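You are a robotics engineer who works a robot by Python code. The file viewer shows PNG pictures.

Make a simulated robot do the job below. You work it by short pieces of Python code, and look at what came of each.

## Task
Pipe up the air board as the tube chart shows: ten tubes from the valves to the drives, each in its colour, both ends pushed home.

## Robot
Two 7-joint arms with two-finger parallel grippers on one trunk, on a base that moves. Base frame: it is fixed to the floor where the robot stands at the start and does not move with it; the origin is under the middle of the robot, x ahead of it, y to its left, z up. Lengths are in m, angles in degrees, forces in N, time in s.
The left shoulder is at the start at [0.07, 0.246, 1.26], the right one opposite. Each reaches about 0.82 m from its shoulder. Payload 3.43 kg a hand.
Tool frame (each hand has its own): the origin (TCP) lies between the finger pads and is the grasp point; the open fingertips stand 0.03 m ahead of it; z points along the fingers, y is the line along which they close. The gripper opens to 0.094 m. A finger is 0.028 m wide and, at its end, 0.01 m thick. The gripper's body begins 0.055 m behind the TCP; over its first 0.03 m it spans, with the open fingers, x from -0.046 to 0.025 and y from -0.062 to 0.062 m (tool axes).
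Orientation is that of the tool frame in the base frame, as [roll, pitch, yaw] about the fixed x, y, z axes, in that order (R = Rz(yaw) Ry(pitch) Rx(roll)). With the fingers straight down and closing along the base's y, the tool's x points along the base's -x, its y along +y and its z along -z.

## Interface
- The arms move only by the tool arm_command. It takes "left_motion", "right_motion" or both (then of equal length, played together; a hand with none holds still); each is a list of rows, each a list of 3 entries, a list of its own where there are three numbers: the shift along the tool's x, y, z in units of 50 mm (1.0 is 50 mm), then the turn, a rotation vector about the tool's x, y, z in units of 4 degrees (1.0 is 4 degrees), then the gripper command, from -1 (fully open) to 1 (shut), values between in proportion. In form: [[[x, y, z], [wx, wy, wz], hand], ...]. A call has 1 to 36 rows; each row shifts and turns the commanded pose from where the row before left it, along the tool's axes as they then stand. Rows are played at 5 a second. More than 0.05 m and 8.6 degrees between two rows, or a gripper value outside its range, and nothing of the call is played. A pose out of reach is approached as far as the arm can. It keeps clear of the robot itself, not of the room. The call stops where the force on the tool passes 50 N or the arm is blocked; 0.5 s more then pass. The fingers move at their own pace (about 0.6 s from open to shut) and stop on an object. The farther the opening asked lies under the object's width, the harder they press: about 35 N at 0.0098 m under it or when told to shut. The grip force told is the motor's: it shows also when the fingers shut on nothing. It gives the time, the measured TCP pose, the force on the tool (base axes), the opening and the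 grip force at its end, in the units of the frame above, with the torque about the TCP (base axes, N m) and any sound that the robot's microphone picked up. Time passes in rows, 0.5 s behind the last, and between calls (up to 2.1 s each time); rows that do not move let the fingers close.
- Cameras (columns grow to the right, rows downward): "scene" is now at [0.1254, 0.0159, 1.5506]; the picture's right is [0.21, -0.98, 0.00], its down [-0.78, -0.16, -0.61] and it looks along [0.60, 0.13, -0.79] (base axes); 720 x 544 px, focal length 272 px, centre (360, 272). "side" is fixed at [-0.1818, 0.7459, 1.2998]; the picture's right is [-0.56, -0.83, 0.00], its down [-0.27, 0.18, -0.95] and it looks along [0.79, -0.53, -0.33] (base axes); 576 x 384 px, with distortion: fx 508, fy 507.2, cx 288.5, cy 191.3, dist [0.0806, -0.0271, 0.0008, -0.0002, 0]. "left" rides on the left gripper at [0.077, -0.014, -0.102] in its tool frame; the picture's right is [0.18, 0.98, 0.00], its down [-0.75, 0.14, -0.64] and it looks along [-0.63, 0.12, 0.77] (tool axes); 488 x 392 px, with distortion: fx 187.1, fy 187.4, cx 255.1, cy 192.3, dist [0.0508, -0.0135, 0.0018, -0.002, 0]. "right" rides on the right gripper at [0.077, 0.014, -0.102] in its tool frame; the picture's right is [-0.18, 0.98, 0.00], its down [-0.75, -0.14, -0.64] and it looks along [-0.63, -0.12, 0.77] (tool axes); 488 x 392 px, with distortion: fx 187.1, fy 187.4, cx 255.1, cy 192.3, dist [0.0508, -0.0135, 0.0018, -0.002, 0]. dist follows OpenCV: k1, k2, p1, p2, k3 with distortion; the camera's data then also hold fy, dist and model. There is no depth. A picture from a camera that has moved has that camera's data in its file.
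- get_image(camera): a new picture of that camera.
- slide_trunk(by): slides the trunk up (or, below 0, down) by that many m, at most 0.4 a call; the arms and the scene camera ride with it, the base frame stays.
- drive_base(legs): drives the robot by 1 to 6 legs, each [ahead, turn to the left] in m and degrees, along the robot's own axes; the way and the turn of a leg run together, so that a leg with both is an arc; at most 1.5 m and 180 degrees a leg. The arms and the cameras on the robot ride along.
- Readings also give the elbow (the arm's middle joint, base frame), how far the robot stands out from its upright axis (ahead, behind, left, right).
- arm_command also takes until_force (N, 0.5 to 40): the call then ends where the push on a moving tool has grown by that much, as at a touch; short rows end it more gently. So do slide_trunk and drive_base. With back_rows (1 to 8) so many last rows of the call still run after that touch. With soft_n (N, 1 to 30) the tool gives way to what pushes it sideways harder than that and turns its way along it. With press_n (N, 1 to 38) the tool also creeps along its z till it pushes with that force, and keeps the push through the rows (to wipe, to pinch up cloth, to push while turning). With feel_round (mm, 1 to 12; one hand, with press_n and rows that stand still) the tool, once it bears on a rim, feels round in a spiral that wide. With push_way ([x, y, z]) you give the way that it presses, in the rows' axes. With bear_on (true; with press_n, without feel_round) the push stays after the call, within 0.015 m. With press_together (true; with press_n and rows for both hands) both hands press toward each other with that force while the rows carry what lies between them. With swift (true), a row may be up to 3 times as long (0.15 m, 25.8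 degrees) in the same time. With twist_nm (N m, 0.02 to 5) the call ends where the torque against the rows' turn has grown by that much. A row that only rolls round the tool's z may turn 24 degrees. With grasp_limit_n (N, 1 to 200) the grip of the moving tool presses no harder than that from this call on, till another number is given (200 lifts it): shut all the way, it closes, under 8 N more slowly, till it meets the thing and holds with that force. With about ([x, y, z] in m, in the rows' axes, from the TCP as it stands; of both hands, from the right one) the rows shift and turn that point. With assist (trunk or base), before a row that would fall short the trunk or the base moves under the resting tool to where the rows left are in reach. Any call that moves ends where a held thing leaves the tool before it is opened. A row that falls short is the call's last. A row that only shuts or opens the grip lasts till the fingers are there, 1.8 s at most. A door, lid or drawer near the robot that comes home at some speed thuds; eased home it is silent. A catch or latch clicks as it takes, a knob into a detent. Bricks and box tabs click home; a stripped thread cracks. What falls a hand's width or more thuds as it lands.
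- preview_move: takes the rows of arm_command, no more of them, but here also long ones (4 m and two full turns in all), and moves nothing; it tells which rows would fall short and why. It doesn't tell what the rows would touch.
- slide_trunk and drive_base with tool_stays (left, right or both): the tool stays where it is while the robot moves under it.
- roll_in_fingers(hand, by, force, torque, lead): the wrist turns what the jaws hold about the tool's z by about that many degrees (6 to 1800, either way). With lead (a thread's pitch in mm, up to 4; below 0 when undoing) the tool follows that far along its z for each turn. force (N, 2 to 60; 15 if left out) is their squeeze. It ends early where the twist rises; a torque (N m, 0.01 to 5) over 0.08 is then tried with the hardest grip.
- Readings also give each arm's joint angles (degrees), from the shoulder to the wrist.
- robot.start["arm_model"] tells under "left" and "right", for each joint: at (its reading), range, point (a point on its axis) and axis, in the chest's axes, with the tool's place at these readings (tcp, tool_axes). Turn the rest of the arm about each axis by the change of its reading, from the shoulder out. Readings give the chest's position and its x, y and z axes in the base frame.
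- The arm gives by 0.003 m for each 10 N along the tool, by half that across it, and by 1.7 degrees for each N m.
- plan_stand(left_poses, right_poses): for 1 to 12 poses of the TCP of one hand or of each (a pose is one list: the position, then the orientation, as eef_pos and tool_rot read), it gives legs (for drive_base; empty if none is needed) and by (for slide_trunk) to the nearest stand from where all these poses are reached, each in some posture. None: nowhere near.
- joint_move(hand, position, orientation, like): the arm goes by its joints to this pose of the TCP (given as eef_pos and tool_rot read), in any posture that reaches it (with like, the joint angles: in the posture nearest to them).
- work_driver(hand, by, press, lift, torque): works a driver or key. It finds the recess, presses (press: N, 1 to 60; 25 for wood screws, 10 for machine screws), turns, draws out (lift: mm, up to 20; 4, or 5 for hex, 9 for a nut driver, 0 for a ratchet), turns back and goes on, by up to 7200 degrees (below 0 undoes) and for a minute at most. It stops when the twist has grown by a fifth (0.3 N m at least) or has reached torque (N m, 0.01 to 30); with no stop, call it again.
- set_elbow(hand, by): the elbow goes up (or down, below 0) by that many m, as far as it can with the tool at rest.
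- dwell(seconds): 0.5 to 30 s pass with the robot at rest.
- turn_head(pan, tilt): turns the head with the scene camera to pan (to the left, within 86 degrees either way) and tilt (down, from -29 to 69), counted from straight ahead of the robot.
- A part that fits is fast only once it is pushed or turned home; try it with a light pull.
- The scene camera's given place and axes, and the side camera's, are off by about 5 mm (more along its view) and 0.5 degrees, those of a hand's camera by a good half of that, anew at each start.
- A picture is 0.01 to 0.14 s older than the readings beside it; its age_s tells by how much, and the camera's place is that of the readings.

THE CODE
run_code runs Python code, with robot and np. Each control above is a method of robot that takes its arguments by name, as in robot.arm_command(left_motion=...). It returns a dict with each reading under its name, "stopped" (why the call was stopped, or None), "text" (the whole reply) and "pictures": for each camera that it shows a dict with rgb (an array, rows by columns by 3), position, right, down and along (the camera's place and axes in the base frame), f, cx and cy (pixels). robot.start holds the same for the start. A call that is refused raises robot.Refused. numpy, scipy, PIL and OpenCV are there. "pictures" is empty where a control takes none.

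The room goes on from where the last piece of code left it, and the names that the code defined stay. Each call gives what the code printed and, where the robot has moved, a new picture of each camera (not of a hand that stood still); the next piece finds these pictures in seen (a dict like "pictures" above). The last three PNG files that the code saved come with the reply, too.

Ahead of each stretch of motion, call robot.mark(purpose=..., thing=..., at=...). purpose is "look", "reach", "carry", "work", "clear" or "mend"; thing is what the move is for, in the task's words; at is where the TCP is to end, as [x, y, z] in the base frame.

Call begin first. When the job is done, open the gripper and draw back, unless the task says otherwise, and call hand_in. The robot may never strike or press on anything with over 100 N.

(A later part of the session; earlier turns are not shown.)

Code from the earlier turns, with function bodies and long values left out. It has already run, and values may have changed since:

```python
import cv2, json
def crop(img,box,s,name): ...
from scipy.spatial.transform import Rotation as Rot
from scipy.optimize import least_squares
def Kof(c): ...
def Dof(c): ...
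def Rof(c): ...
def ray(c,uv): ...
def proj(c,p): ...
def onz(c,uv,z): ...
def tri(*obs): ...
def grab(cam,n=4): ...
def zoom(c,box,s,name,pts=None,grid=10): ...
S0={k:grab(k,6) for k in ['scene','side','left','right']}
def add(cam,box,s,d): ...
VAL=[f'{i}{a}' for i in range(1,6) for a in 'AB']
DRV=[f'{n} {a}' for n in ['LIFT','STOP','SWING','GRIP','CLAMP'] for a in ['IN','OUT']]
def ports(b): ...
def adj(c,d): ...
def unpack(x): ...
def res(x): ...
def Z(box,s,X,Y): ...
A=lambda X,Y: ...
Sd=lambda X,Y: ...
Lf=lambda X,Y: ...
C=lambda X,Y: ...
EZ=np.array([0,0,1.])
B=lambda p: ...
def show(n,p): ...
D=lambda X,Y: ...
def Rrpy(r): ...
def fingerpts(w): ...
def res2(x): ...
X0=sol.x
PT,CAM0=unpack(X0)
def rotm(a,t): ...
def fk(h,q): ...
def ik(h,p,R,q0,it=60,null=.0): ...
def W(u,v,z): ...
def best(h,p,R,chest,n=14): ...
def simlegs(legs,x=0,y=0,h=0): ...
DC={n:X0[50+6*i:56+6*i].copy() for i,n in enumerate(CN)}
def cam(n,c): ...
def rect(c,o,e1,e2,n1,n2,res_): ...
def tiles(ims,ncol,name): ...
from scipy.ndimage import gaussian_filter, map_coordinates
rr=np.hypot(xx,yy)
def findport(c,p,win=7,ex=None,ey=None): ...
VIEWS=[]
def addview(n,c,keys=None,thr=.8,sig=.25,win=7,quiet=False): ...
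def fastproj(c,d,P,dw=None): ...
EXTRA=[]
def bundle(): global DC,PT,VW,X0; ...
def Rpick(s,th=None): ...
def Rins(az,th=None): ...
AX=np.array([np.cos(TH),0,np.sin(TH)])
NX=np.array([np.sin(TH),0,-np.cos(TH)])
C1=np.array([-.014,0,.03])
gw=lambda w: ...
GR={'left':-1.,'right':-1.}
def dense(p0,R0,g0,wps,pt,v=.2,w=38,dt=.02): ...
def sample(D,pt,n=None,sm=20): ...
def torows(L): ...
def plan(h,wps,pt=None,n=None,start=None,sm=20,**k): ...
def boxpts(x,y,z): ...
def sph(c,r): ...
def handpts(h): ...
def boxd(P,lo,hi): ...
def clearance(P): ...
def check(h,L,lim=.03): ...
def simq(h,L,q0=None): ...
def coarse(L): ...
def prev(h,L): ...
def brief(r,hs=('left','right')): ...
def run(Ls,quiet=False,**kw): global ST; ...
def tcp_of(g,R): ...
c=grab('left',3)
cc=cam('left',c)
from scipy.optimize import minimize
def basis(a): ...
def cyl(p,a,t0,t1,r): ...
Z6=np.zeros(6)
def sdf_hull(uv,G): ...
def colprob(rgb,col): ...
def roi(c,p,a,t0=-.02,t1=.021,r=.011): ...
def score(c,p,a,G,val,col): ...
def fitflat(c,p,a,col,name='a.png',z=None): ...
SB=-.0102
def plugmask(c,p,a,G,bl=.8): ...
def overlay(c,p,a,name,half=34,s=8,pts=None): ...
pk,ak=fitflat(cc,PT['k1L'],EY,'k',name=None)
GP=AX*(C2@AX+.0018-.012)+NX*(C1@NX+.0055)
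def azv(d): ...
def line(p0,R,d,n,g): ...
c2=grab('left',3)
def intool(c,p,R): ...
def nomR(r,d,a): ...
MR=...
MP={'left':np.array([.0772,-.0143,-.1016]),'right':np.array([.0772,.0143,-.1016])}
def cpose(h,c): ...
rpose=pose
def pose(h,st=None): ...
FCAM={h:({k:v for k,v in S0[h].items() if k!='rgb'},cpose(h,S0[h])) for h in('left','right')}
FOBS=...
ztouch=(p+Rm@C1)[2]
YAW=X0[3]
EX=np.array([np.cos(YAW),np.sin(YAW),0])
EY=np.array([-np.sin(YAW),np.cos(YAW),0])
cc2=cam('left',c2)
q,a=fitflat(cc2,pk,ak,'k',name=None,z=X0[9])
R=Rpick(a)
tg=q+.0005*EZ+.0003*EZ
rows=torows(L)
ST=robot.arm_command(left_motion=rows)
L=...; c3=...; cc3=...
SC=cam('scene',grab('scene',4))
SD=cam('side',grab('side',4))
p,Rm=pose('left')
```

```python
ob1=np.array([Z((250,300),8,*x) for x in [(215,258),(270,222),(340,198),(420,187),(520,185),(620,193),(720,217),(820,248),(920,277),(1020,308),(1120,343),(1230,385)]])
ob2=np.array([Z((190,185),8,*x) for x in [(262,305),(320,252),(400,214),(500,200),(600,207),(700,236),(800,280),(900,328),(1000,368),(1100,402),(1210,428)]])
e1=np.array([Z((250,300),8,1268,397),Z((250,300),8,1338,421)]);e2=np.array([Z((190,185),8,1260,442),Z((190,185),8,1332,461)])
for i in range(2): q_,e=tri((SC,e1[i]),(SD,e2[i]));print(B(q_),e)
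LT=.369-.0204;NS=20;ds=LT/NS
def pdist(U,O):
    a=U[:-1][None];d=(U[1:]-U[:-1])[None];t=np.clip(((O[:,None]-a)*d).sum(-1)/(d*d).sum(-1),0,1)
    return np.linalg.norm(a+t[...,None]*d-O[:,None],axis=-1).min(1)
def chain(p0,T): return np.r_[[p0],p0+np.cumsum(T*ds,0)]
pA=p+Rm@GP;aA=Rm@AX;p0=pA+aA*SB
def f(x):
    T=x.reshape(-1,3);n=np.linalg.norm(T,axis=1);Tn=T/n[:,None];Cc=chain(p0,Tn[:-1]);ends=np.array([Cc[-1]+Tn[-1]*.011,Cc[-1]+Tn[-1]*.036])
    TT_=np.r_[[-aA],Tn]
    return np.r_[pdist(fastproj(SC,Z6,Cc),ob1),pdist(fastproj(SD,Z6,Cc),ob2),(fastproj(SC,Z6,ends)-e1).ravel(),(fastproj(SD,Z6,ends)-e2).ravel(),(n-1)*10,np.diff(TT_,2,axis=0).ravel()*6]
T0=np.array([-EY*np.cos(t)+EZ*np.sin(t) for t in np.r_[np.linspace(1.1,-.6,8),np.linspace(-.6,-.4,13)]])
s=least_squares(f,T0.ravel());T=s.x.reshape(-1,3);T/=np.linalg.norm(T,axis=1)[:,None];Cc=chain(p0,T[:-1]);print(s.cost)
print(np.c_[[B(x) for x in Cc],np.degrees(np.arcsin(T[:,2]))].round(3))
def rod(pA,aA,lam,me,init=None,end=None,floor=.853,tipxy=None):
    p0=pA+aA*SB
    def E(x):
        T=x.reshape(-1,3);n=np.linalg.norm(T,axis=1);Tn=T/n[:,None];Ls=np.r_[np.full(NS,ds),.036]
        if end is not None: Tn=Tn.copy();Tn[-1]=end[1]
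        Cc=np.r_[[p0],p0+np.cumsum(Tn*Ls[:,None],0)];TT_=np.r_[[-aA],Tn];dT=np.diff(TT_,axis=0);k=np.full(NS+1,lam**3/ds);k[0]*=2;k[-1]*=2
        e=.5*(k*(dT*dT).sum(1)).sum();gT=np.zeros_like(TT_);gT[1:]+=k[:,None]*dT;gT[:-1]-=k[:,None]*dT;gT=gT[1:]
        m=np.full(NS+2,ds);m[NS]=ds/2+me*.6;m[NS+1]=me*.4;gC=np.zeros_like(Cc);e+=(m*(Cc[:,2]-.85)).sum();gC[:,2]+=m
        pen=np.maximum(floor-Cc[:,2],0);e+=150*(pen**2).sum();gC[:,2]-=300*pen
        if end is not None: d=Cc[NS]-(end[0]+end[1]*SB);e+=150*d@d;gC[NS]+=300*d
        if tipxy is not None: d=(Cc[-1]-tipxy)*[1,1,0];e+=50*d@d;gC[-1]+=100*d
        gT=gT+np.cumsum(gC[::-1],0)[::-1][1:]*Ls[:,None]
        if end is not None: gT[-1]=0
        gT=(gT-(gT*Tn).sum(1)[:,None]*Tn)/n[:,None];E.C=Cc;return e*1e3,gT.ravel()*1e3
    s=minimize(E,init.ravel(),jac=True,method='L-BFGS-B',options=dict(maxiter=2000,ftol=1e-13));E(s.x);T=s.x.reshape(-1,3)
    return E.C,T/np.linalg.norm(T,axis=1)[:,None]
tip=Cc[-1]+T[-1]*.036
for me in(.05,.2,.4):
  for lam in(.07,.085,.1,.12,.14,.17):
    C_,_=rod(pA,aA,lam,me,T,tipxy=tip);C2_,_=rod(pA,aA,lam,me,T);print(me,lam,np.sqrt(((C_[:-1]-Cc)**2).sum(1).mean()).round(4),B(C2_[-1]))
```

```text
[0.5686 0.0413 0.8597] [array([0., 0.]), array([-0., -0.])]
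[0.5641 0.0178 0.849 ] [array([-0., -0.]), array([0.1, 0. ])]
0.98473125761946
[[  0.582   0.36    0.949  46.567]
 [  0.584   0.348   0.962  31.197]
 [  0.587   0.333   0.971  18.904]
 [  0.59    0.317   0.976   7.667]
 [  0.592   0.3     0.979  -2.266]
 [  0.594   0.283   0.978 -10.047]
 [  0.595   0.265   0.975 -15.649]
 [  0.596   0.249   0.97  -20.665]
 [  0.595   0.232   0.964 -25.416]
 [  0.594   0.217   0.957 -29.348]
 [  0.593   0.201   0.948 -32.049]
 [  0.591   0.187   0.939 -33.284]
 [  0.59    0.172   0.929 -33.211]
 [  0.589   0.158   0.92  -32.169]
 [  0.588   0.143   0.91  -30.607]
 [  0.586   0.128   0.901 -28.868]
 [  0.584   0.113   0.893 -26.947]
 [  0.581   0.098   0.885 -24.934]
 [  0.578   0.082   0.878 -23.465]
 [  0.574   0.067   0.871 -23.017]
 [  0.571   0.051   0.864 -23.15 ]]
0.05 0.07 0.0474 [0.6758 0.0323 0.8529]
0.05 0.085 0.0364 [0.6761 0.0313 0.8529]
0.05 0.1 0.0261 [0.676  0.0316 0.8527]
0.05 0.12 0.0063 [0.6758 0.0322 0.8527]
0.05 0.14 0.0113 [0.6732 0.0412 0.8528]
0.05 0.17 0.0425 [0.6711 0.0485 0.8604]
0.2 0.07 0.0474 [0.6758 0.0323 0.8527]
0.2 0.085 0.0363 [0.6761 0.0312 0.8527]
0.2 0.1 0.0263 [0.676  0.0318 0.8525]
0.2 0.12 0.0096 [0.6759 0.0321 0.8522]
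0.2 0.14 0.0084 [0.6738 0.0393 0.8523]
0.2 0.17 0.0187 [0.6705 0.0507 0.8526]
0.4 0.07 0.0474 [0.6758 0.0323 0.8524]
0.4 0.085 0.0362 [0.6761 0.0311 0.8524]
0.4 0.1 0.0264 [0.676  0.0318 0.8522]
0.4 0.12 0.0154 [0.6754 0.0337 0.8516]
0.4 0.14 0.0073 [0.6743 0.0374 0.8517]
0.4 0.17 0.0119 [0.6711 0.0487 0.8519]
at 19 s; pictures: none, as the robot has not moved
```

```python
LAM,ME=.128,.1
tipxy=tip.copy()
for zz in (.905,.93,.96,1.0,1.05,1.1):
    C_,T_=rod(np.array([pA[0],pA[1],zz]),-EZ,LAM,ME,T);print(zz,'reach',np.linalg.norm((C_[-1]-C_[0])[:2]).round(3),'tip z',C_[-1,2].round(3),'apex',C_[:,2].max().round(3),'end angle',np.degrees(np.arcsin(T_[-1,2])).round())
tipT=p+Rm@(GP+AX*.026);print('tip side pred',proj(SD,tipT),Z((190,185),8,133,600))
def ok(h,L):
    t=prev(h,L)
    if t!='every row is in reach': print('PREVIEW:',t)
    return t=='every row is in reach'
HOV=.026+.009
port=PT['CLAMP OUT'];print(B(port))
wps=[(W(.70,.29,.975),Rins(105)),(W(.80,.18,.98),Rins(115)),(port+EZ*.06,Rins(120)),(port+EZ*HOV,Rins(120),1.,.06)]
L=plan('left',wps,v=.16);print(len(L),check('left',L),prev('left',L));print(simq('left',L)[::3].round(0))
```

```text
0.905 reach 0.322 tip z 0.853 apex 0.975 end angle -27.0
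0.93 reach 0.311 tip z 0.853 apex 0.997 end angle -33.0
0.96 reach 0.293 tip z 0.853 apex 1.024 end angle -42.0
1.0 reach 0.261 tip z 0.853 apex 1.06 end angle -55.0
1.05 reach 0.205 tip z 0.853 apex 1.103 end angle -73.0
1.1 reach 0.18 tip z 0.884 apex 1.15 end angle -79.0
tip side pred [206.035  259.7414] [206.125 259.5  ]
[0.8574 0.0325 0.9073]
20 {'wall': (0.021, 19)} every row is in reach
[[136.  48.  19. 144. -95. -50.  38.   0.]
 [129.  56.  28. 135. -86. -47.  17.   0.]
 [115.  54.  44. 120. -67. -39. -12.   0.]
 [110.  38.  50. 106. -64. -36.  -3.   0.]
 [105.  21.  54.  90. -61. -36.   4.   0.]
 [ 98.   5.  59.  69. -58. -41.   8.   0.]
 [ 92.  -0.  62.  60. -60. -43.   7.   0.]]
at 19 s; pictures: scene, side
```

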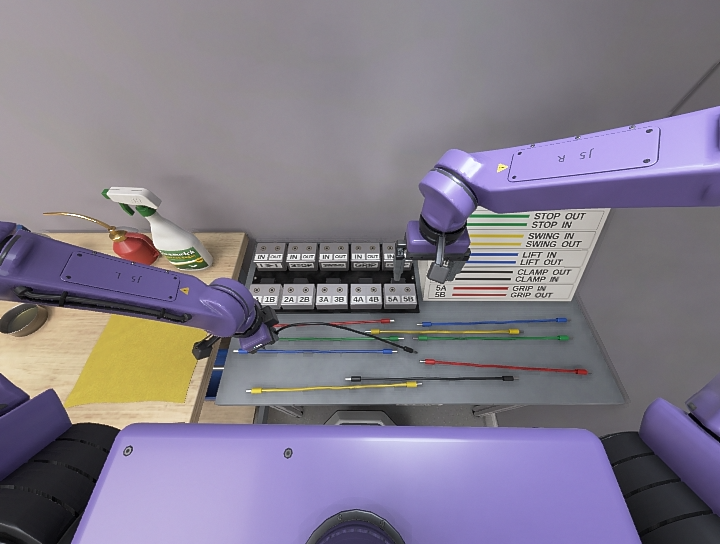

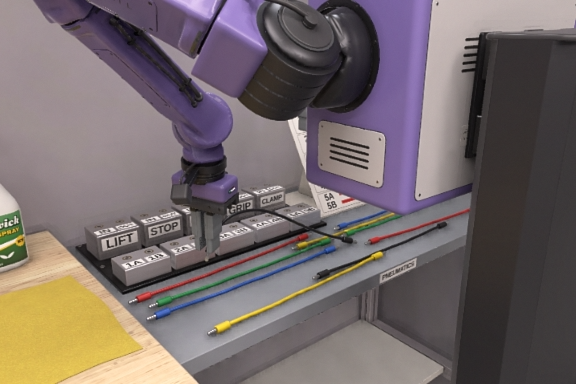

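```python
robot.mark(purpose='carry',thing='black tube, first end, to CLAMP OUT',at=tcp_of(port+.012*EZ,Rins(120)))
run({'left':L})
def hoverlook(h,key,name='a.png',keys=None):
    c=grab(h,4);cc=cam(h,c);p,Rm=cpose(h,c);q,s=findport(cc,PT[key],5)
    tipw=p+Rm@(GP+AX*.026)
    print('tip',B(tipw),'axis',B(Rm@AX),'port model',B(PT[key]),'seen',None if q is None else B(q),round(float(s),2))
    ring=np.array([PT[key]+.0085*(np.cos(t)*EX+np.sin(t)*EY) for t in np.linspace(0,6.28,9)[:-1]]+[PT[key]])
    overlay(cc,p+Rm@GP+Rm@AX*.012,Rm@AX,None);
    u=proj(cc,tipw);box=(int(u[0])-40,int(u[1])-36,int(u[0])+40,int(u[1])+36)
    zoom(cc,box,10,name,pts=proj(cc,np.r_[ring,[tipw,tipw-Rm@AX*.014]]))
    return c,q
c4,q4=hoverlook('left','CLAMP OUT')
zoom(grab('side',2),(200,100,430,290),5,'b.png',grid=0)
```

```text
| left joints allow a turn about the tool's z of: [180.0, -210.0]
left t 23.1 tcp [0.8461 0.0507 0.9638] F [-0.7, 0.2, 0.0] w 0.0108 35.3 q [97.0, -4.3, 51.6, 59.9, -48.0, -36.7, 1.6] chest z 1.2599
  err mm [ 0.1083 -1.2472 -0.5013] deg [ 0.14 -0.09 -0.08]
tip [0.8575 0.0313 0.9158] axis [ 0.0019  0.0023 -1.    ] port model [0.8574 0.0325 0.9073] seen [0.8603 0.0283 0.9073] 0.81
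at 23 s; pictures: scene, left, side, a.png, b.png
```

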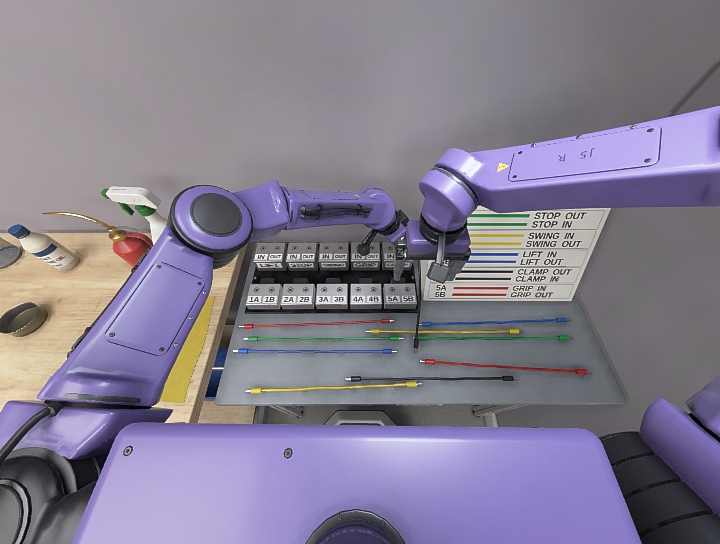

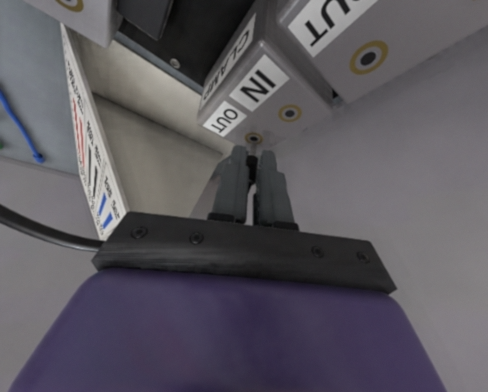

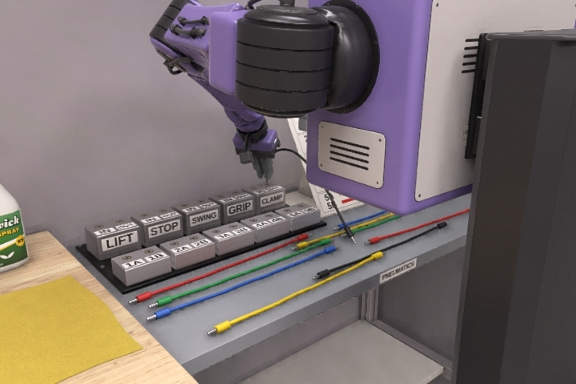

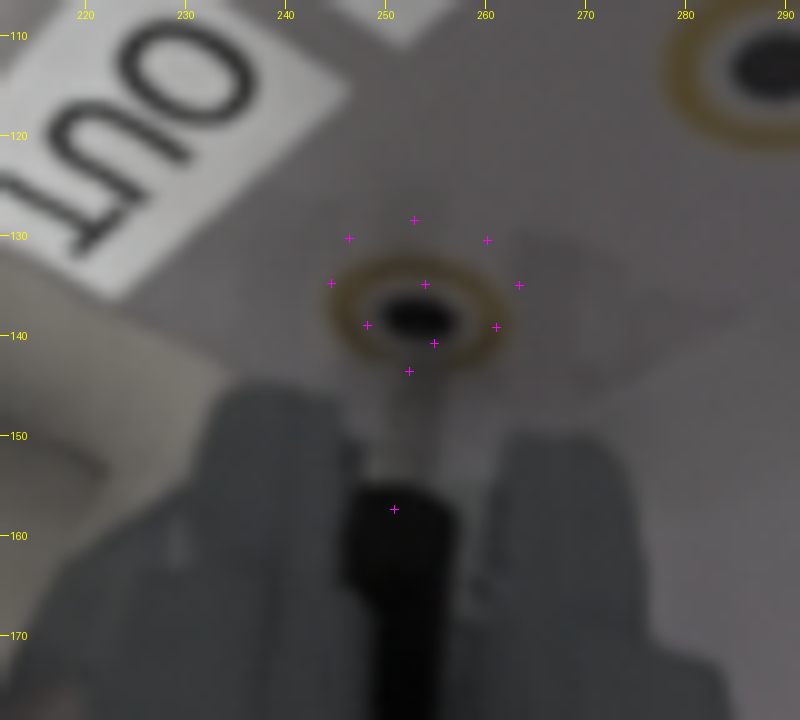

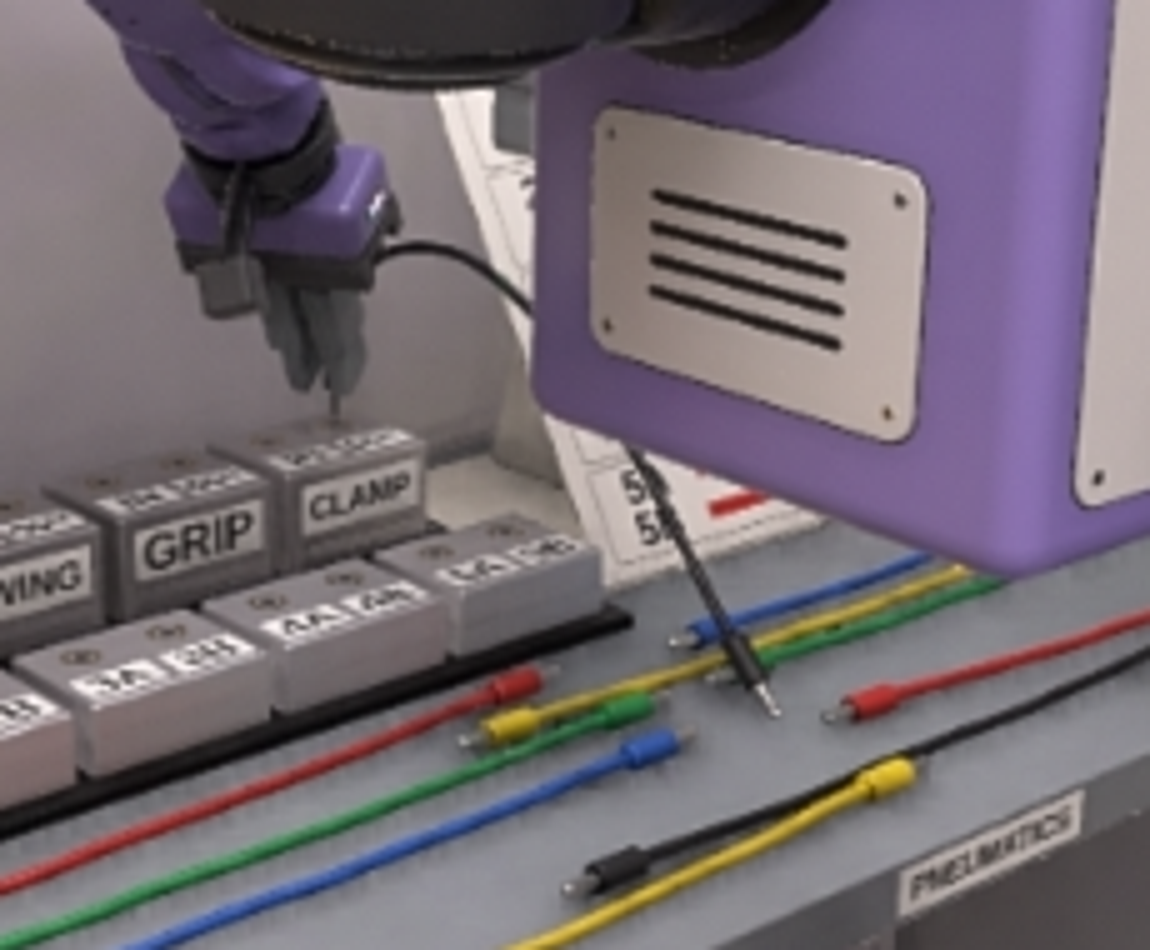

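```python
TPL=gaussian_filter(np.where(rr<3.2,0.1,np.where((rr>5.8)&(rr<8.6),.5,.8)),3).astype(np.float32)
d=addview('left',c4,keys=['CLAMP OUT','CLAMP IN','GRIP OUT','5B'],thr=.7,win=8)
bundle();print(X0[50:].reshape(4,6));print(VW*1e3)
cc=cam('left',c4)
ims=[]
for k in['CLAMP OUT','CLAMP IN','GRIP OUT']:
    m=rect(cc,PT[k],-EY,-EX,301,301,.0001).copy();m[150,::10]=(255,0,255);m[::10,150]=(255,0,255);ims.append(m);q,s=findport(cc,PT[k]);print(k,B(PT[k]),B(q-PT[k])*1e3,s)
tiles(ims,3,'a.png')
for h,qq,uv in FOBS: c_,(p_,R_)=FCAM[h];print(h,(fastproj(c_,DC[h],(p_+R_@np.array(qq))[None])[0]-uv).round(1),end=' ')
```

```text
left CLAMP OUT [ 2.9 -4.2] 0.84
left CLAMP IN [ 2.7 -3.4] 0.99
board [ 0.6995  0.3137  0.8884  0.1019  0.094   0.0421  0.1299 -0.0001  0.9085  0.8559] 5.84 rms 0.49 sd [0.5851 0.4354 0.6686 1.4617 0.1546 0.1453 0.3153 0.1995 0.7453 0.6081]
[[ 0.0028  0.0002 -0.0072  0.0094 -0.0052 -0.0081]
 [-0.0007 -0.0026 -0.0015  0.0024  0.0015 -0.0005]
 [ 0.0028 -0.001  -0.0012 -0.0049  0.0027 -0.0018]
 [ 0.0012  0.002   0.004  -0.0025  0.0027 -0.0056]]
[[-0.1242 -0.121   0.0763 -0.0285 -0.1233  0.218 ]
 [ 0.      0.      0.0001 -0.0001 -0.     -0.    ]
 [ 0.091   0.778  -0.1016  1.5355 -0.2073  0.7506]
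 [-0.525  -0.2597  0.3921  0.1554  0.1023 -0.0081]
 [ 0.1744 -0.4848  0.5361 -1.371  -0.5736 -0.2221]
 [ 0.2809  0.1927 -0.1311 -0.3115 -0.1707  0.2945]
 [ 0.1068  0.0414 -0.0521  0.0541 -0.1108  0.0289]
 [ 0.3975 -0.7792 -0.0833 -0.4702 -0.229  -0.4045]
 [-0.4621  0.6678 -0.9889  0.5703  0.4693 -0.0351]]
CLAMP OUT [0.8577 0.0319 0.9085] [ 1.4942 -2.1115  0.    ] 0.8371017
CLAMP IN [0.8577 0.074  0.9085] [ 1.2399 -1.5925  0.    ] 0.9901679
Traceback (most recent call last):
  File "code27", line 8, in <module>
    m=rect(cc,PT[k],-EY,-EX,301,301,.0001).copy();m[150,::10]=(255,0,255);m[::10,150]=(255,0,255);ims.append(m);q,s=findport(cc,PT[k]);print(k,B(PT[k]),B(q-PT[k])*1e3,s)
                                                                                                                                                          ~^~~~~~
TypeError: unsupported operand type(s) for -: 'NoneType' and 'float'
at 23 s; pictures: none, as the robot has not moved
```

```python
ims=[]
for k in['CLAMP OUT','CLAMP IN','GRIP OUT']:
    m=rect(cc,PT[k],-EY,-EX,301,301,.0001).copy();m[150,::10]=(255,0,255);m[::10,150]=(255,0,255);ims.append(m);q,s=findport(cc,PT[k]);print(k,B(PT[k]),None if q is None else B(q-PT[k])*1e3,s)
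tiles(ims,3,'a.png')
zoom(cc,(190,20,410,180),6,'b.png',pts=proj(cc,np.array([PT[k] for k in['CLAMP OUT','CLAMP IN','GRIP OUT']])))
```

```text
CLAMP OUT [0.8577 0.0319 0.9085] [ 1.4942 -2.1115  0.    ] 0.8371017
CLAMP IN [0.8577 0.074  0.9085] [ 1.2399 -1.5925  0.    ] 0.9901679
GRIP OUT [0.8577 0.126  0.9085] None 0
at 23 s; pictures: a.png, b.png
```

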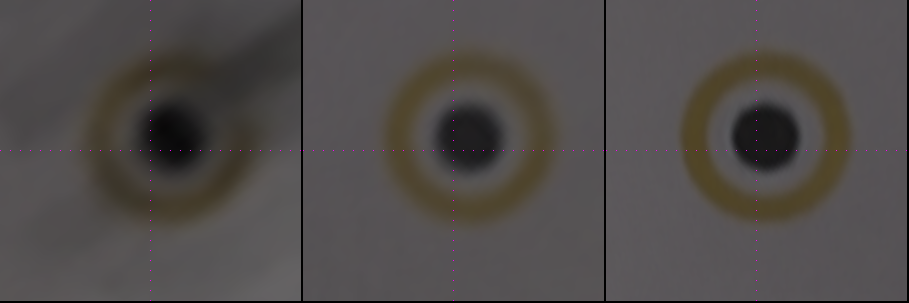

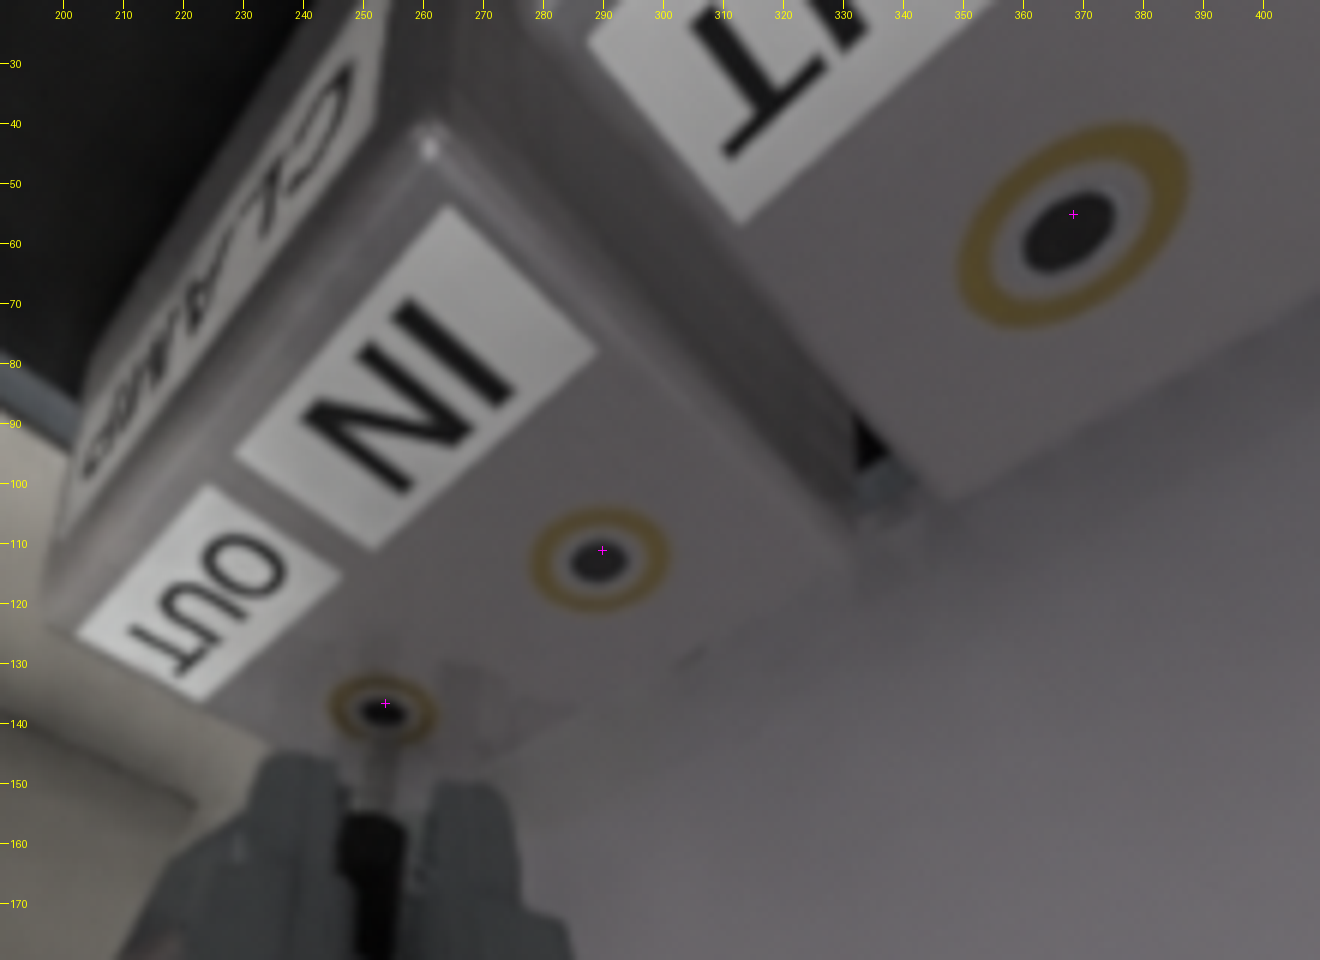

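```python
def findport(c,p,win=7):
    n=95+int(win/.2)*2
    uv=proj(c,p+.01*np.array([EX,-EX,EY,-EY]))
    if uv.min()<1 or (uv.max(0)>np.array(c['rgb'].shape[1::-1])-2).any(): return None,0
    m=rect(c,p,-EY,-EX,n,n,.0002).astype(np.float32);g=m[...,2]*.6+m[...,1]*.4
    s=cv2.matchTemplate(g,TPL,cv2.TM_CCOEFF_NORMED);j,i=np.unravel_index(s.argmax(),s.shape)
    if min(i,j)==0 or max(i,j)==s.shape[0]-1: return None,0
    di=.5*(s[j,i-1]-s[j,i+1])/(s[j,i-1]-2*s[j,i]+s[j,i+1]);dj=.5*(s[j-1,i]-s[j+1,i])/(s[j-1,i]-2*s[j,i]+s[j+1,i])
    h=(s.shape[0]-1)/2
    return p-EY*(i+di-h)*.0002-EX*(j+dj-h)*.0002,s.max()
VIEWS.pop();d=addview('left',c4,keys=['CLAMP OUT','CLAMP IN','GRIP OUT'],thr=.7)
EXTRA.append(lambda pts,x:np.array([(x[8]-x[2]-.02)/.0002,(x[2]-.89)/.0005,(x[4]-.094)/.0001,(x[5]-.042)/.0001,(x[6]-.13)/.0002,x[7]/.0001]))
bundle();print(X0[50:].reshape(4,6));print(VW*1e3)
YAW=X0[3]; EX=np.array([np.cos(YAW),np.sin(YAW),0]);EY=np.array([-np.sin(YAW),np.cos(YAW),0]);ZS=X0[9]
def localport(h,c,key,thr=.7,keys=None):
    cc=cam(h,c);O=[]
    for k in keys or VAL+DRV:
        if (PT[k]-cc['position'])@cc['along']<.03 or np.linalg.norm(PT[k]-cc['position'])>.26: continue
        q,s=findport(cc,PT[k],5)
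        if s>(thr if k==key else .85): O.append((k,proj(cc,q),.25 if s>.9 else .5))
    f=lambda t:np.r_[np.concatenate([(proj(cc,PT[k]+t)-uv)/sg for k,uv,sg in O]+[np.zeros(0)]),t/np.array([.0015,.0015,.0008])]
    s=least_squares(f,np.zeros(3),x_scale=.001);print('  ports used',[o[0] for o in O],'shift',B(s.x)*1e3,'res',np.abs(s.fun[:-3]).max().round(1) if O else None)
    return PT[key]+s.x
pq=localport('left',c4,'CLAMP OUT');cc=cam('left',c4);p,Rm=cpose('left',c4)
def tipfrom(h,c,uv):
    cc=cam(h,c);p,Rm=cpose(h,c);o,d=ray(cc,uv);n=Rm@NX;w=o+d*((p+Rm@GP-o)@n)/(d@n);t=Rm.T@(w-p);return t
for uv in[(252.9,143.8),(251.4,157.5)]:
    t=tipfrom('left',c4,uv);print('tool lat',t[1],'along',(t-GP)@AX)
print(B(pq),B(p+Rm@(GP+AX*.026)))
```

```text
left CLAMP OUT [ 1.5 -2.1] 0.84
left CLAMP IN [ 1.2 -1.6] 0.99
left GRIP OUT [ 1.3 -0.9] 0.98
board [ 0.6992  0.3138  0.8893  0.1018  0.094   0.042   0.1299 -0.      0.9093  0.8565] 5.84 rms 0.5 sd [0.4957 0.413  0.4484 1.3794 0.0757 0.0769 0.1547 0.0897 0.4715 0.501 ]
[[ 0.0029  0.0003 -0.0075  0.0098 -0.0054 -0.0081]
 [-0.0003 -0.0029 -0.0016  0.0026  0.0012 -0.0002]
 [ 0.0028 -0.0009 -0.0016 -0.0049  0.0028 -0.0019]
 [ 0.0011  0.0021  0.0037 -0.0025  0.0033 -0.0054]]
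[[-0.0967 -0.1098  0.0552 -0.0454 -0.1646  0.2394]
 [ 0.      0.      0.0001 -0.0001 -0.0001 -0.    ]
 [ 0.136   0.8026 -0.0406  1.5944 -0.38    0.6913]
 [-0.4777 -0.2633  0.4208  0.1276  0.0131  0.0608]
 [ 0.1366 -0.5001  0.7569 -1.3561 -0.4668 -0.1969]
 [ 0.2405  0.2192 -0.0341 -0.235  -0.124   0.2479]
 [ 0.0775  0.0329 -0.0283  0.0776 -0.0785  0.0091]
 [ 0.363  -0.5951 -0.0381 -0.3681 -0.2281 -0.3432]
 [-0.4268  0.4793 -0.676   0.43    0.3886 -0.0677]]
  ports used ['GRIP OUT', 'CLAMP IN', 'CLAMP OUT'] shift [ 0.4221 -0.5838  0.6941] res 0.4
tool lat 0.0003892417501664364 along 0.026055612688535363
tool lat 0.00042514898576655413 along 0.012104365887653477
[0.8578 0.0315 0.91  ] [0.8576 0.0312 0.9158]
at 23 s; pictures: none, as the robot has not moved
```

```python
TIP={'left':GP+AX*.026+np.array([0,.0004,0]),'right':GP+AX*.026}
def depth(h,key,zp=None):
    p,Rm=pose(h);t=p+Rm@TIP[h];zp=zp or (.91 if key in DRV else .89)
    print('  depth mm',round((zp-t[2])*1e3,2),'off',B(t-PT[key])[:2]*1e3);return zp-t[2]
p,Rm=pose('left');t=p+Rm@TIP['left'];d=(pq-t)*[1,1,0]
robot.mark(purpose='work',thing='black tube into CLAMP OUT',at=tcp_of(pq+.012*EZ,Rm))
L=line(p,Rm,d-.003*EZ,1,1.);L+=line(L[-1][0],Rm,-.018*EZ,12,1.)[1:]
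run({'left':L},until_force=5);depth('left','CLAMP OUT')
c5=grab('left',3);zoom(c5,(212,108,292,180),10,'a.png')
```

```text
STOPPED: stopped in row 7 (left hand): the force on the tool changed by as much as was asked; the commanded pose now lies on the row's line, as far along as the tool got
  | left joints allow a turn about the tool's z of: [180.0, -210.0]
  | stopped in row 7 (left hand): the force on the tool changed by as much as was asked; the commanded pose now lies on the row's line, as far along as the tool got
left t 25.2 tcp [0.8468 0.0518 0.9579] F [-0.4, -0.9, 0.0] w 0.0108 35.0 q [95.0, -4.1, 52.9, 58.8, -49.9, -37.4, 1.7] chest z 1.2629
  err mm [-1.1472  1.0048 14.5321] deg [ 0.1  -0.06  0.03]
  depth mm 0.62 off [-0.6288  0.404 ]
at 26 s; pictures: scene, left, side, a.png
```

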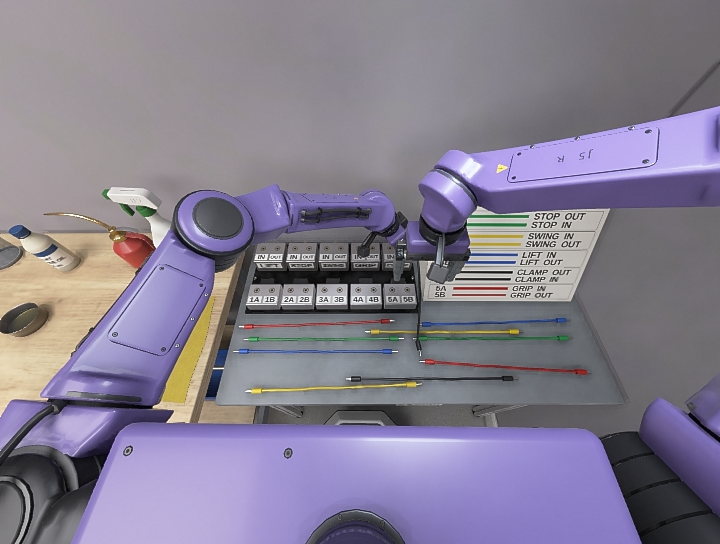

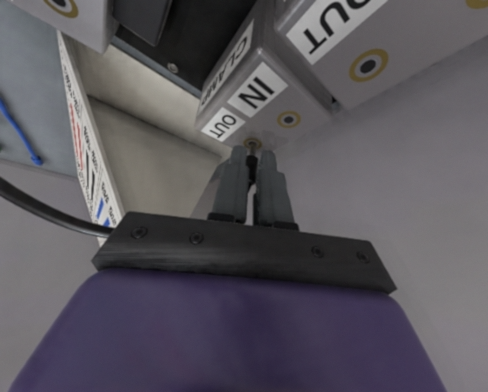

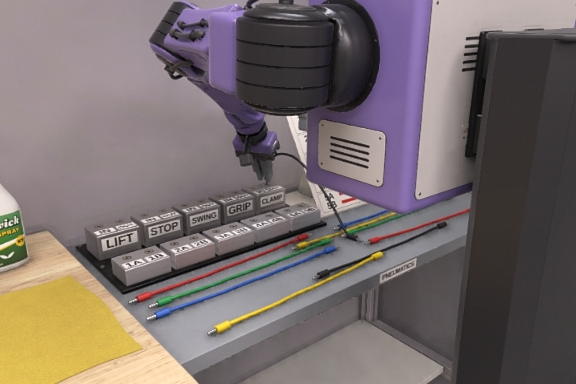

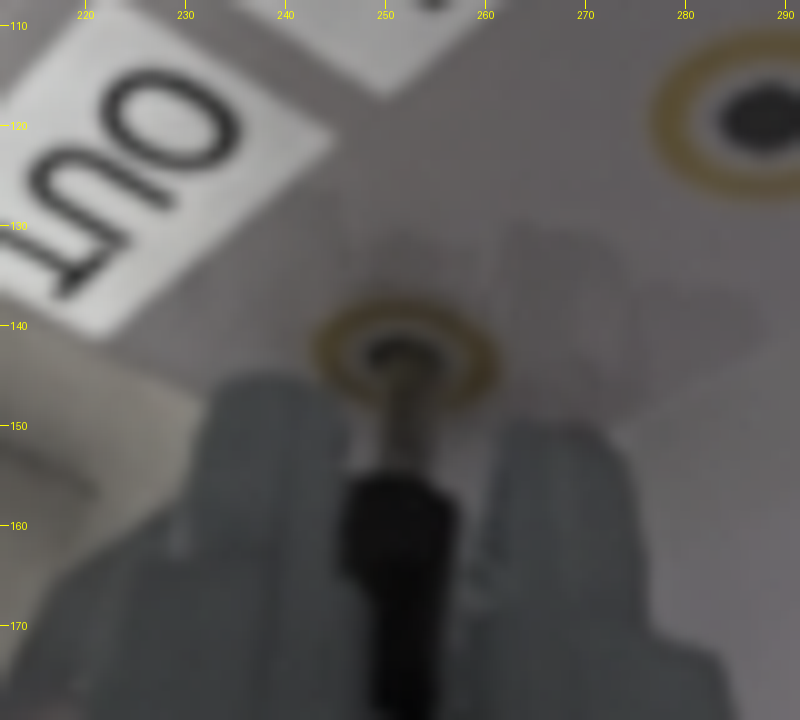

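```python
def rel(h,c,key,keys=None):
    pq=localport(h,c,key,thr=.9,keys=keys);p,Rm=cpose(h,c);t=p+Rm@TIP[h];l=-(Rm[:,2])*[1,1,0];l/=np.linalg.norm(l)
    d=pq-t;print('  port minus tip (u,v,z) mm',(B(d)*1e3).round(2),' lateral',round(d@Rm[:,1]*1e3,2),' toward camera',round(d@l*1e3,2));return d
rel('left',c4,'CLAMP OUT');rel('left',c5,'CLAMP OUT')
p,Rm=cpose('left',c5);print(B(p),B(np.array(ST['left_eef_pos'])))
p_,R_,_,_=fk('left',ST['left_joint angles']);print(B(np.array(ST['chest position'])+np.array(ST['chest axes']).T@p_))
print(ST['text'])
```

```text
ports used ['GRIP OUT', 'CLAMP IN'] shift [ 0.4222 -0.5879  0.6779] res 0.3
  port minus tip (u,v,z) mm [-0.05  0.05 -5.86]  lateral -0.04  toward camera 0.07
  ports used ['GRIP OUT', 'CLAMP IN'] shift [-1.1755  0.0116 -0.077 ] res 0.3
  port minus tip (u,v,z) mm [-0.55 -0.36 -0.11]  lateral -0.65  toward camera -0.03
[0.8455 0.0508 0.9581] [0.8468 0.0518 0.9579]
[0.8446 0.0507 0.9584]
clock: 25.2
left_eef_pos: [0.8371, 0.1376, 0.9579]
left_tool_rot: [179.8, 29.7, 125.7]
left_force: [-0.4, -0.9, 0.0]
left_wrist_torque: [0.01, 0.01, 0.0]
left_gripper_width: 0.0108
left_finger_force: 35.0
left_joint angles: [95.0, -4.1, 52.9, 58.8, -49.9, -37.4, 1.7]
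left_elbow: [0.5689, 0.4237, 1.2701]
right_eef_pos: [0.6422, 0.1035, 1.1198]
right_tool_rot: [-180.0, 0.1, -175.0]
right_force: [-0.2, -0.1, 0.0]
right_wrist_torque: [-0.02, 0.01, -0.03]
right_gripper_width: 0.0939
right_finger_force: 0.0
right_joint angles: [144.6, 29.5, 42.0, 121.1, 107.9, 70.1, -138.5]
right_elbow: [0.4989, -0.1586, 1.4636]
left joints allow a turn about the tool's z of: [180.0, -210.0]
trunk travel left (down, up): [-0.843, -0.003]
robot x, y, heading: [0.2292, 0.1909, 4.9]
stands out: [0.64, 0.272, 0.31, 0.447]
chest position: [0.2261, 0.1922, 1.2629]
chest axes: [[0.9962, 0.0866, 0.0002], [-0.0866, 0.9962, 0.0001], [-0.0001, -0.0001, 1.0]]
head pan, tilt: [0.0, 58.0]
stopped in row 7 (left hand): the force on the tool changed by as much as was asked; the commanded pose now lies on the row's line, as far along as the tool got
at 26 s; pictures: none, as the robot has not moved
```

```python
def trow(d_tool,g=1.): return [(np.array(d_tool)/.05).tolist(),[0,0,0],g]
def cmd(h,rows,**kw):
    global ST
    ST=robot.arm_command(**{h+'_motion':rows},**kw);GR[h]=rows[-1][2];brief(ST,[h]);return ST
rows=[trow(np.array([0,-.00065,0]))]+[trow(AX*.0012)]*14
cmd('left',rows,until_force=8);depth('left','CLAMP OUT')
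c5=grab('left',3);zoom(c5,(212,108,292,180),10,'a.png');rel('left',c5,'CLAMP OUT')
```

```text
STOPPED: stopped in row 15 (left hand): the force on the tool changed by as much as was asked; the commanded pose now lies on the row's line, as far along as the tool got
  | left joints allow a turn about the tool's z of: [180.0, -210.0]
  | stopped in row 15 (left hand): the force on the tool changed by as much as was asked; the commanded pose now lies on the row's line, as far along as the tool got
left t 29.6 tcp [0.8461 0.051  0.9492] F [-0.6, -1.7, -2.9] w 0.0108 35.1 q [94.1, -4.5, 52.3, 58.1, -49.9, -36.6, 1.1] chest z 1.2629
  depth mm 9.67 off [-0.5218 -0.4369]
  ports used ['GRIP OUT', 'CLAMP IN'] shift [-0.0258 -0.842   0.2411] res 0.1
  port minus tip (u,v,z) mm [ 0.5  -0.41  9.2 ]  lateral 0.24  toward camera -0.6
at 30 s; pictures: scene, left, side, a.png
```

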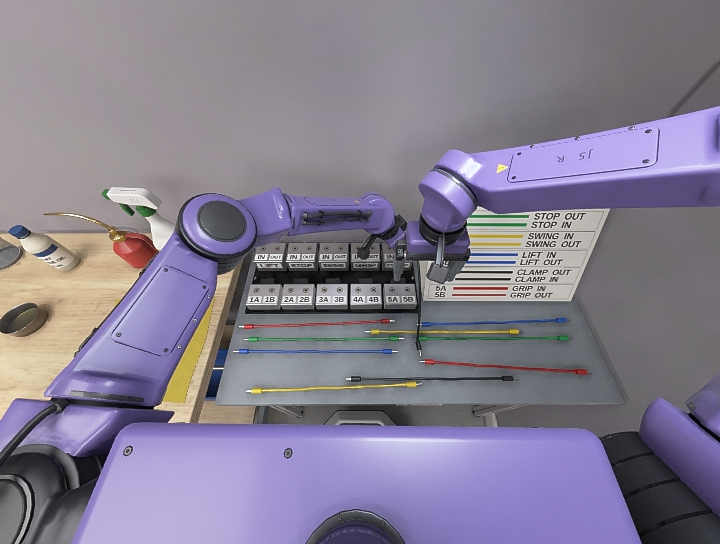

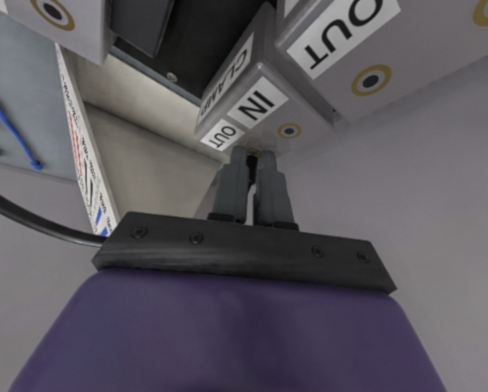

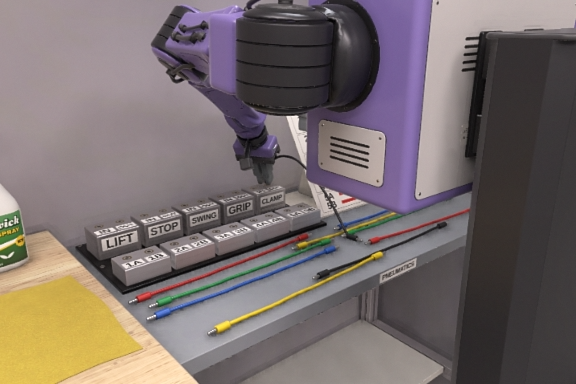

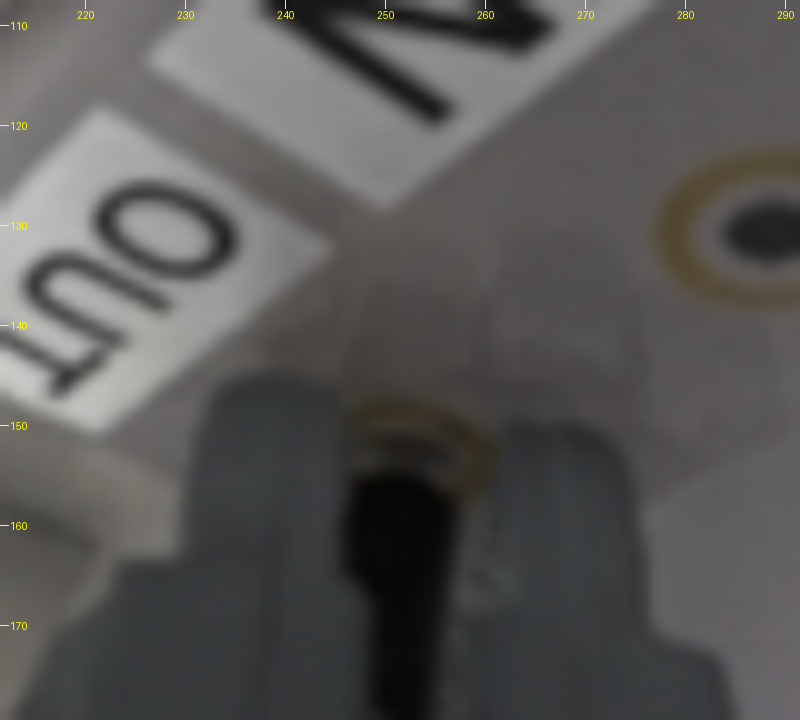

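```python
cmd('left',[trow(np.zeros(3))]*6,press_n=20,push_way=AX.tolist());depth('left','CLAMP OUT')
c5=grab('left',3);zoom(c5,(212,118,292,190),10,'a.png');rel('left',c5,'CLAMP OUT')
zoom(grab('side',3),(235,150,305,210),12,'b.png',grid=0)
```

```text
| left joints allow a turn about the tool's z of: [180.0, -210.0]
  | heard: snap
left t 30.9 tcp [0.845  0.0517 0.9437] F [-2.1, 1.2, 17.2] w 0.0108 35.0 q [93.2, -4.5, 51.7, 57.8, -50.6, -34.3, 0.4] chest z 1.2627
  depth mm 14.75 off [-0.807   0.2592]
  ports used ['GRIP OUT', 'CLAMP IN'] shift [-0.52   -0.0924  0.2303] res 0.3
  port minus tip (u,v,z) mm [ 0.29 -0.35 14.26]  lateral 0.15  toward camera -0.45
at 31 s; pictures: scene, left, side, a.png, b.png
```

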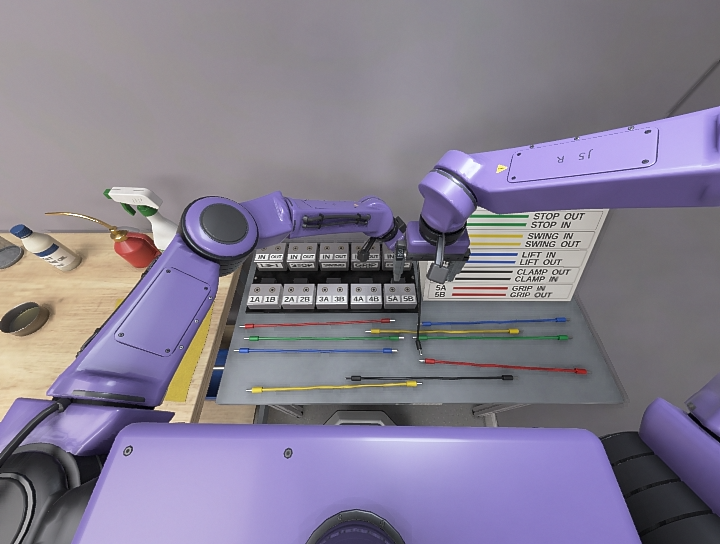

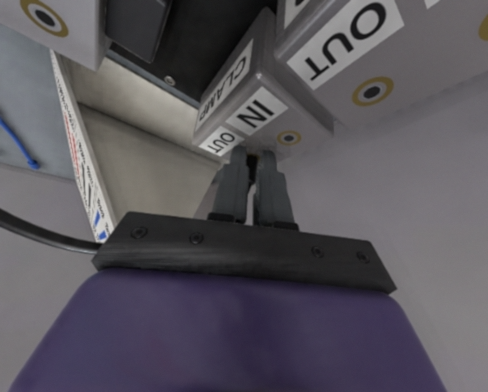

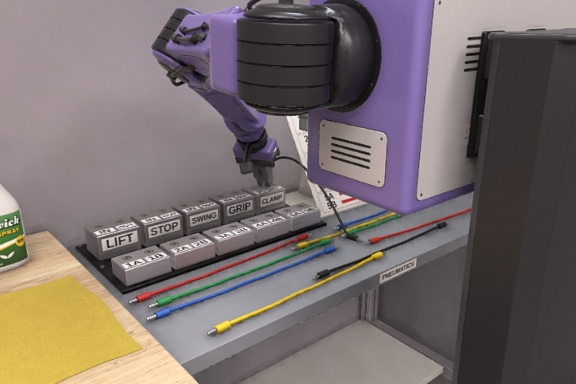

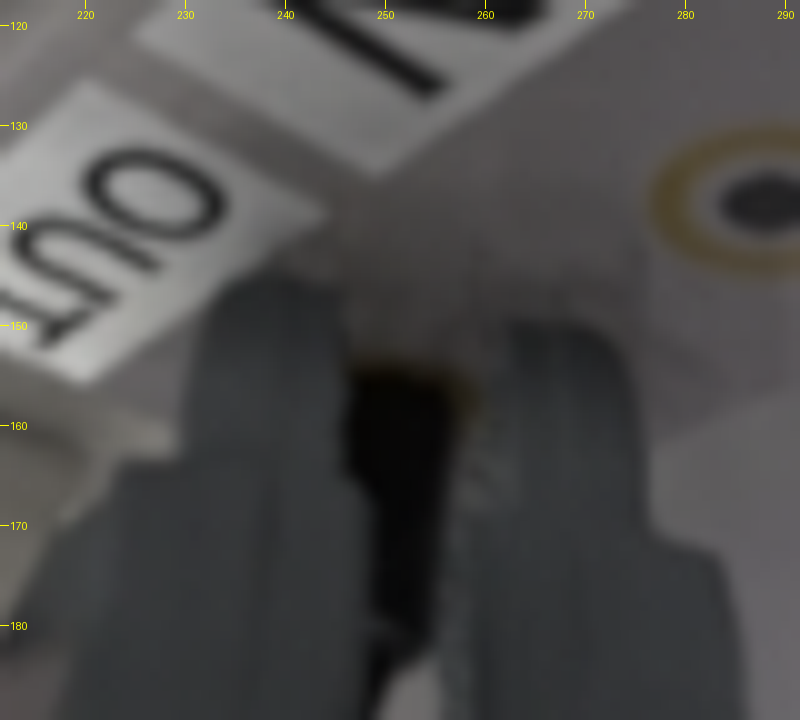

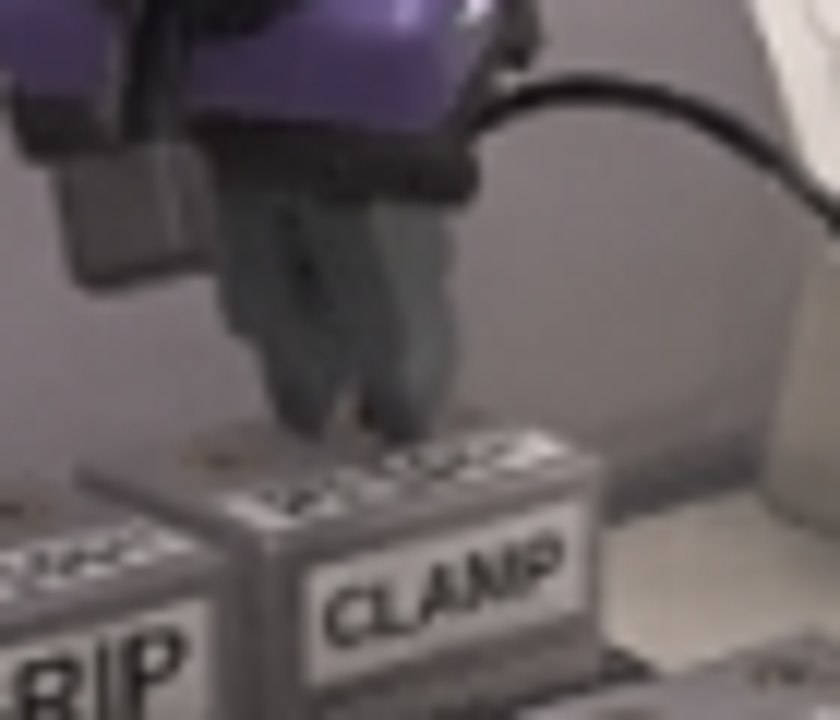

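```python
robot.mark(purpose='work',thing='black tube in CLAMP OUT, light pull',at=ST['left_eef_pos'])
cmd('left',[trow(-AX*.0012)]*2+[trow(np.zeros(3))]*2);rel('left',grab('left',2),'CLAMP OUT')
SC=cam('scene',grab('scene',4));SD=cam('side',grab('side',4));RC=cam('right',grab('right',3))
zoom(SC,(380,290,460,385),9,'a.png');zoom(SD,(310,195,400,265),10,'b.png');zoom(RC,(150,0,350,200),4,'c.png')
```

```text
| left joints allow a turn about the tool's z of: [180.0, -210.0]
left t 31.8 tcp [0.8451 0.0514 0.9437] F [-2.8, 1.8, 14.5] w 0.0108 35.5 q [93.4, -4.7, 51.5, 57.7, -50.3, -34.5, 0.7] chest z 1.2626
  ports used ['GRIP OUT', 'CLAMP IN'] shift [-0.0305 -0.8679  0.3796] res 0.3
  port minus tip (u,v,z) mm [ 0.23 -0.4  14.4 ]  lateral 0.04  toward camera -0.46
at 32 s; pictures: scene, side, a.png, b.png, c.png
```

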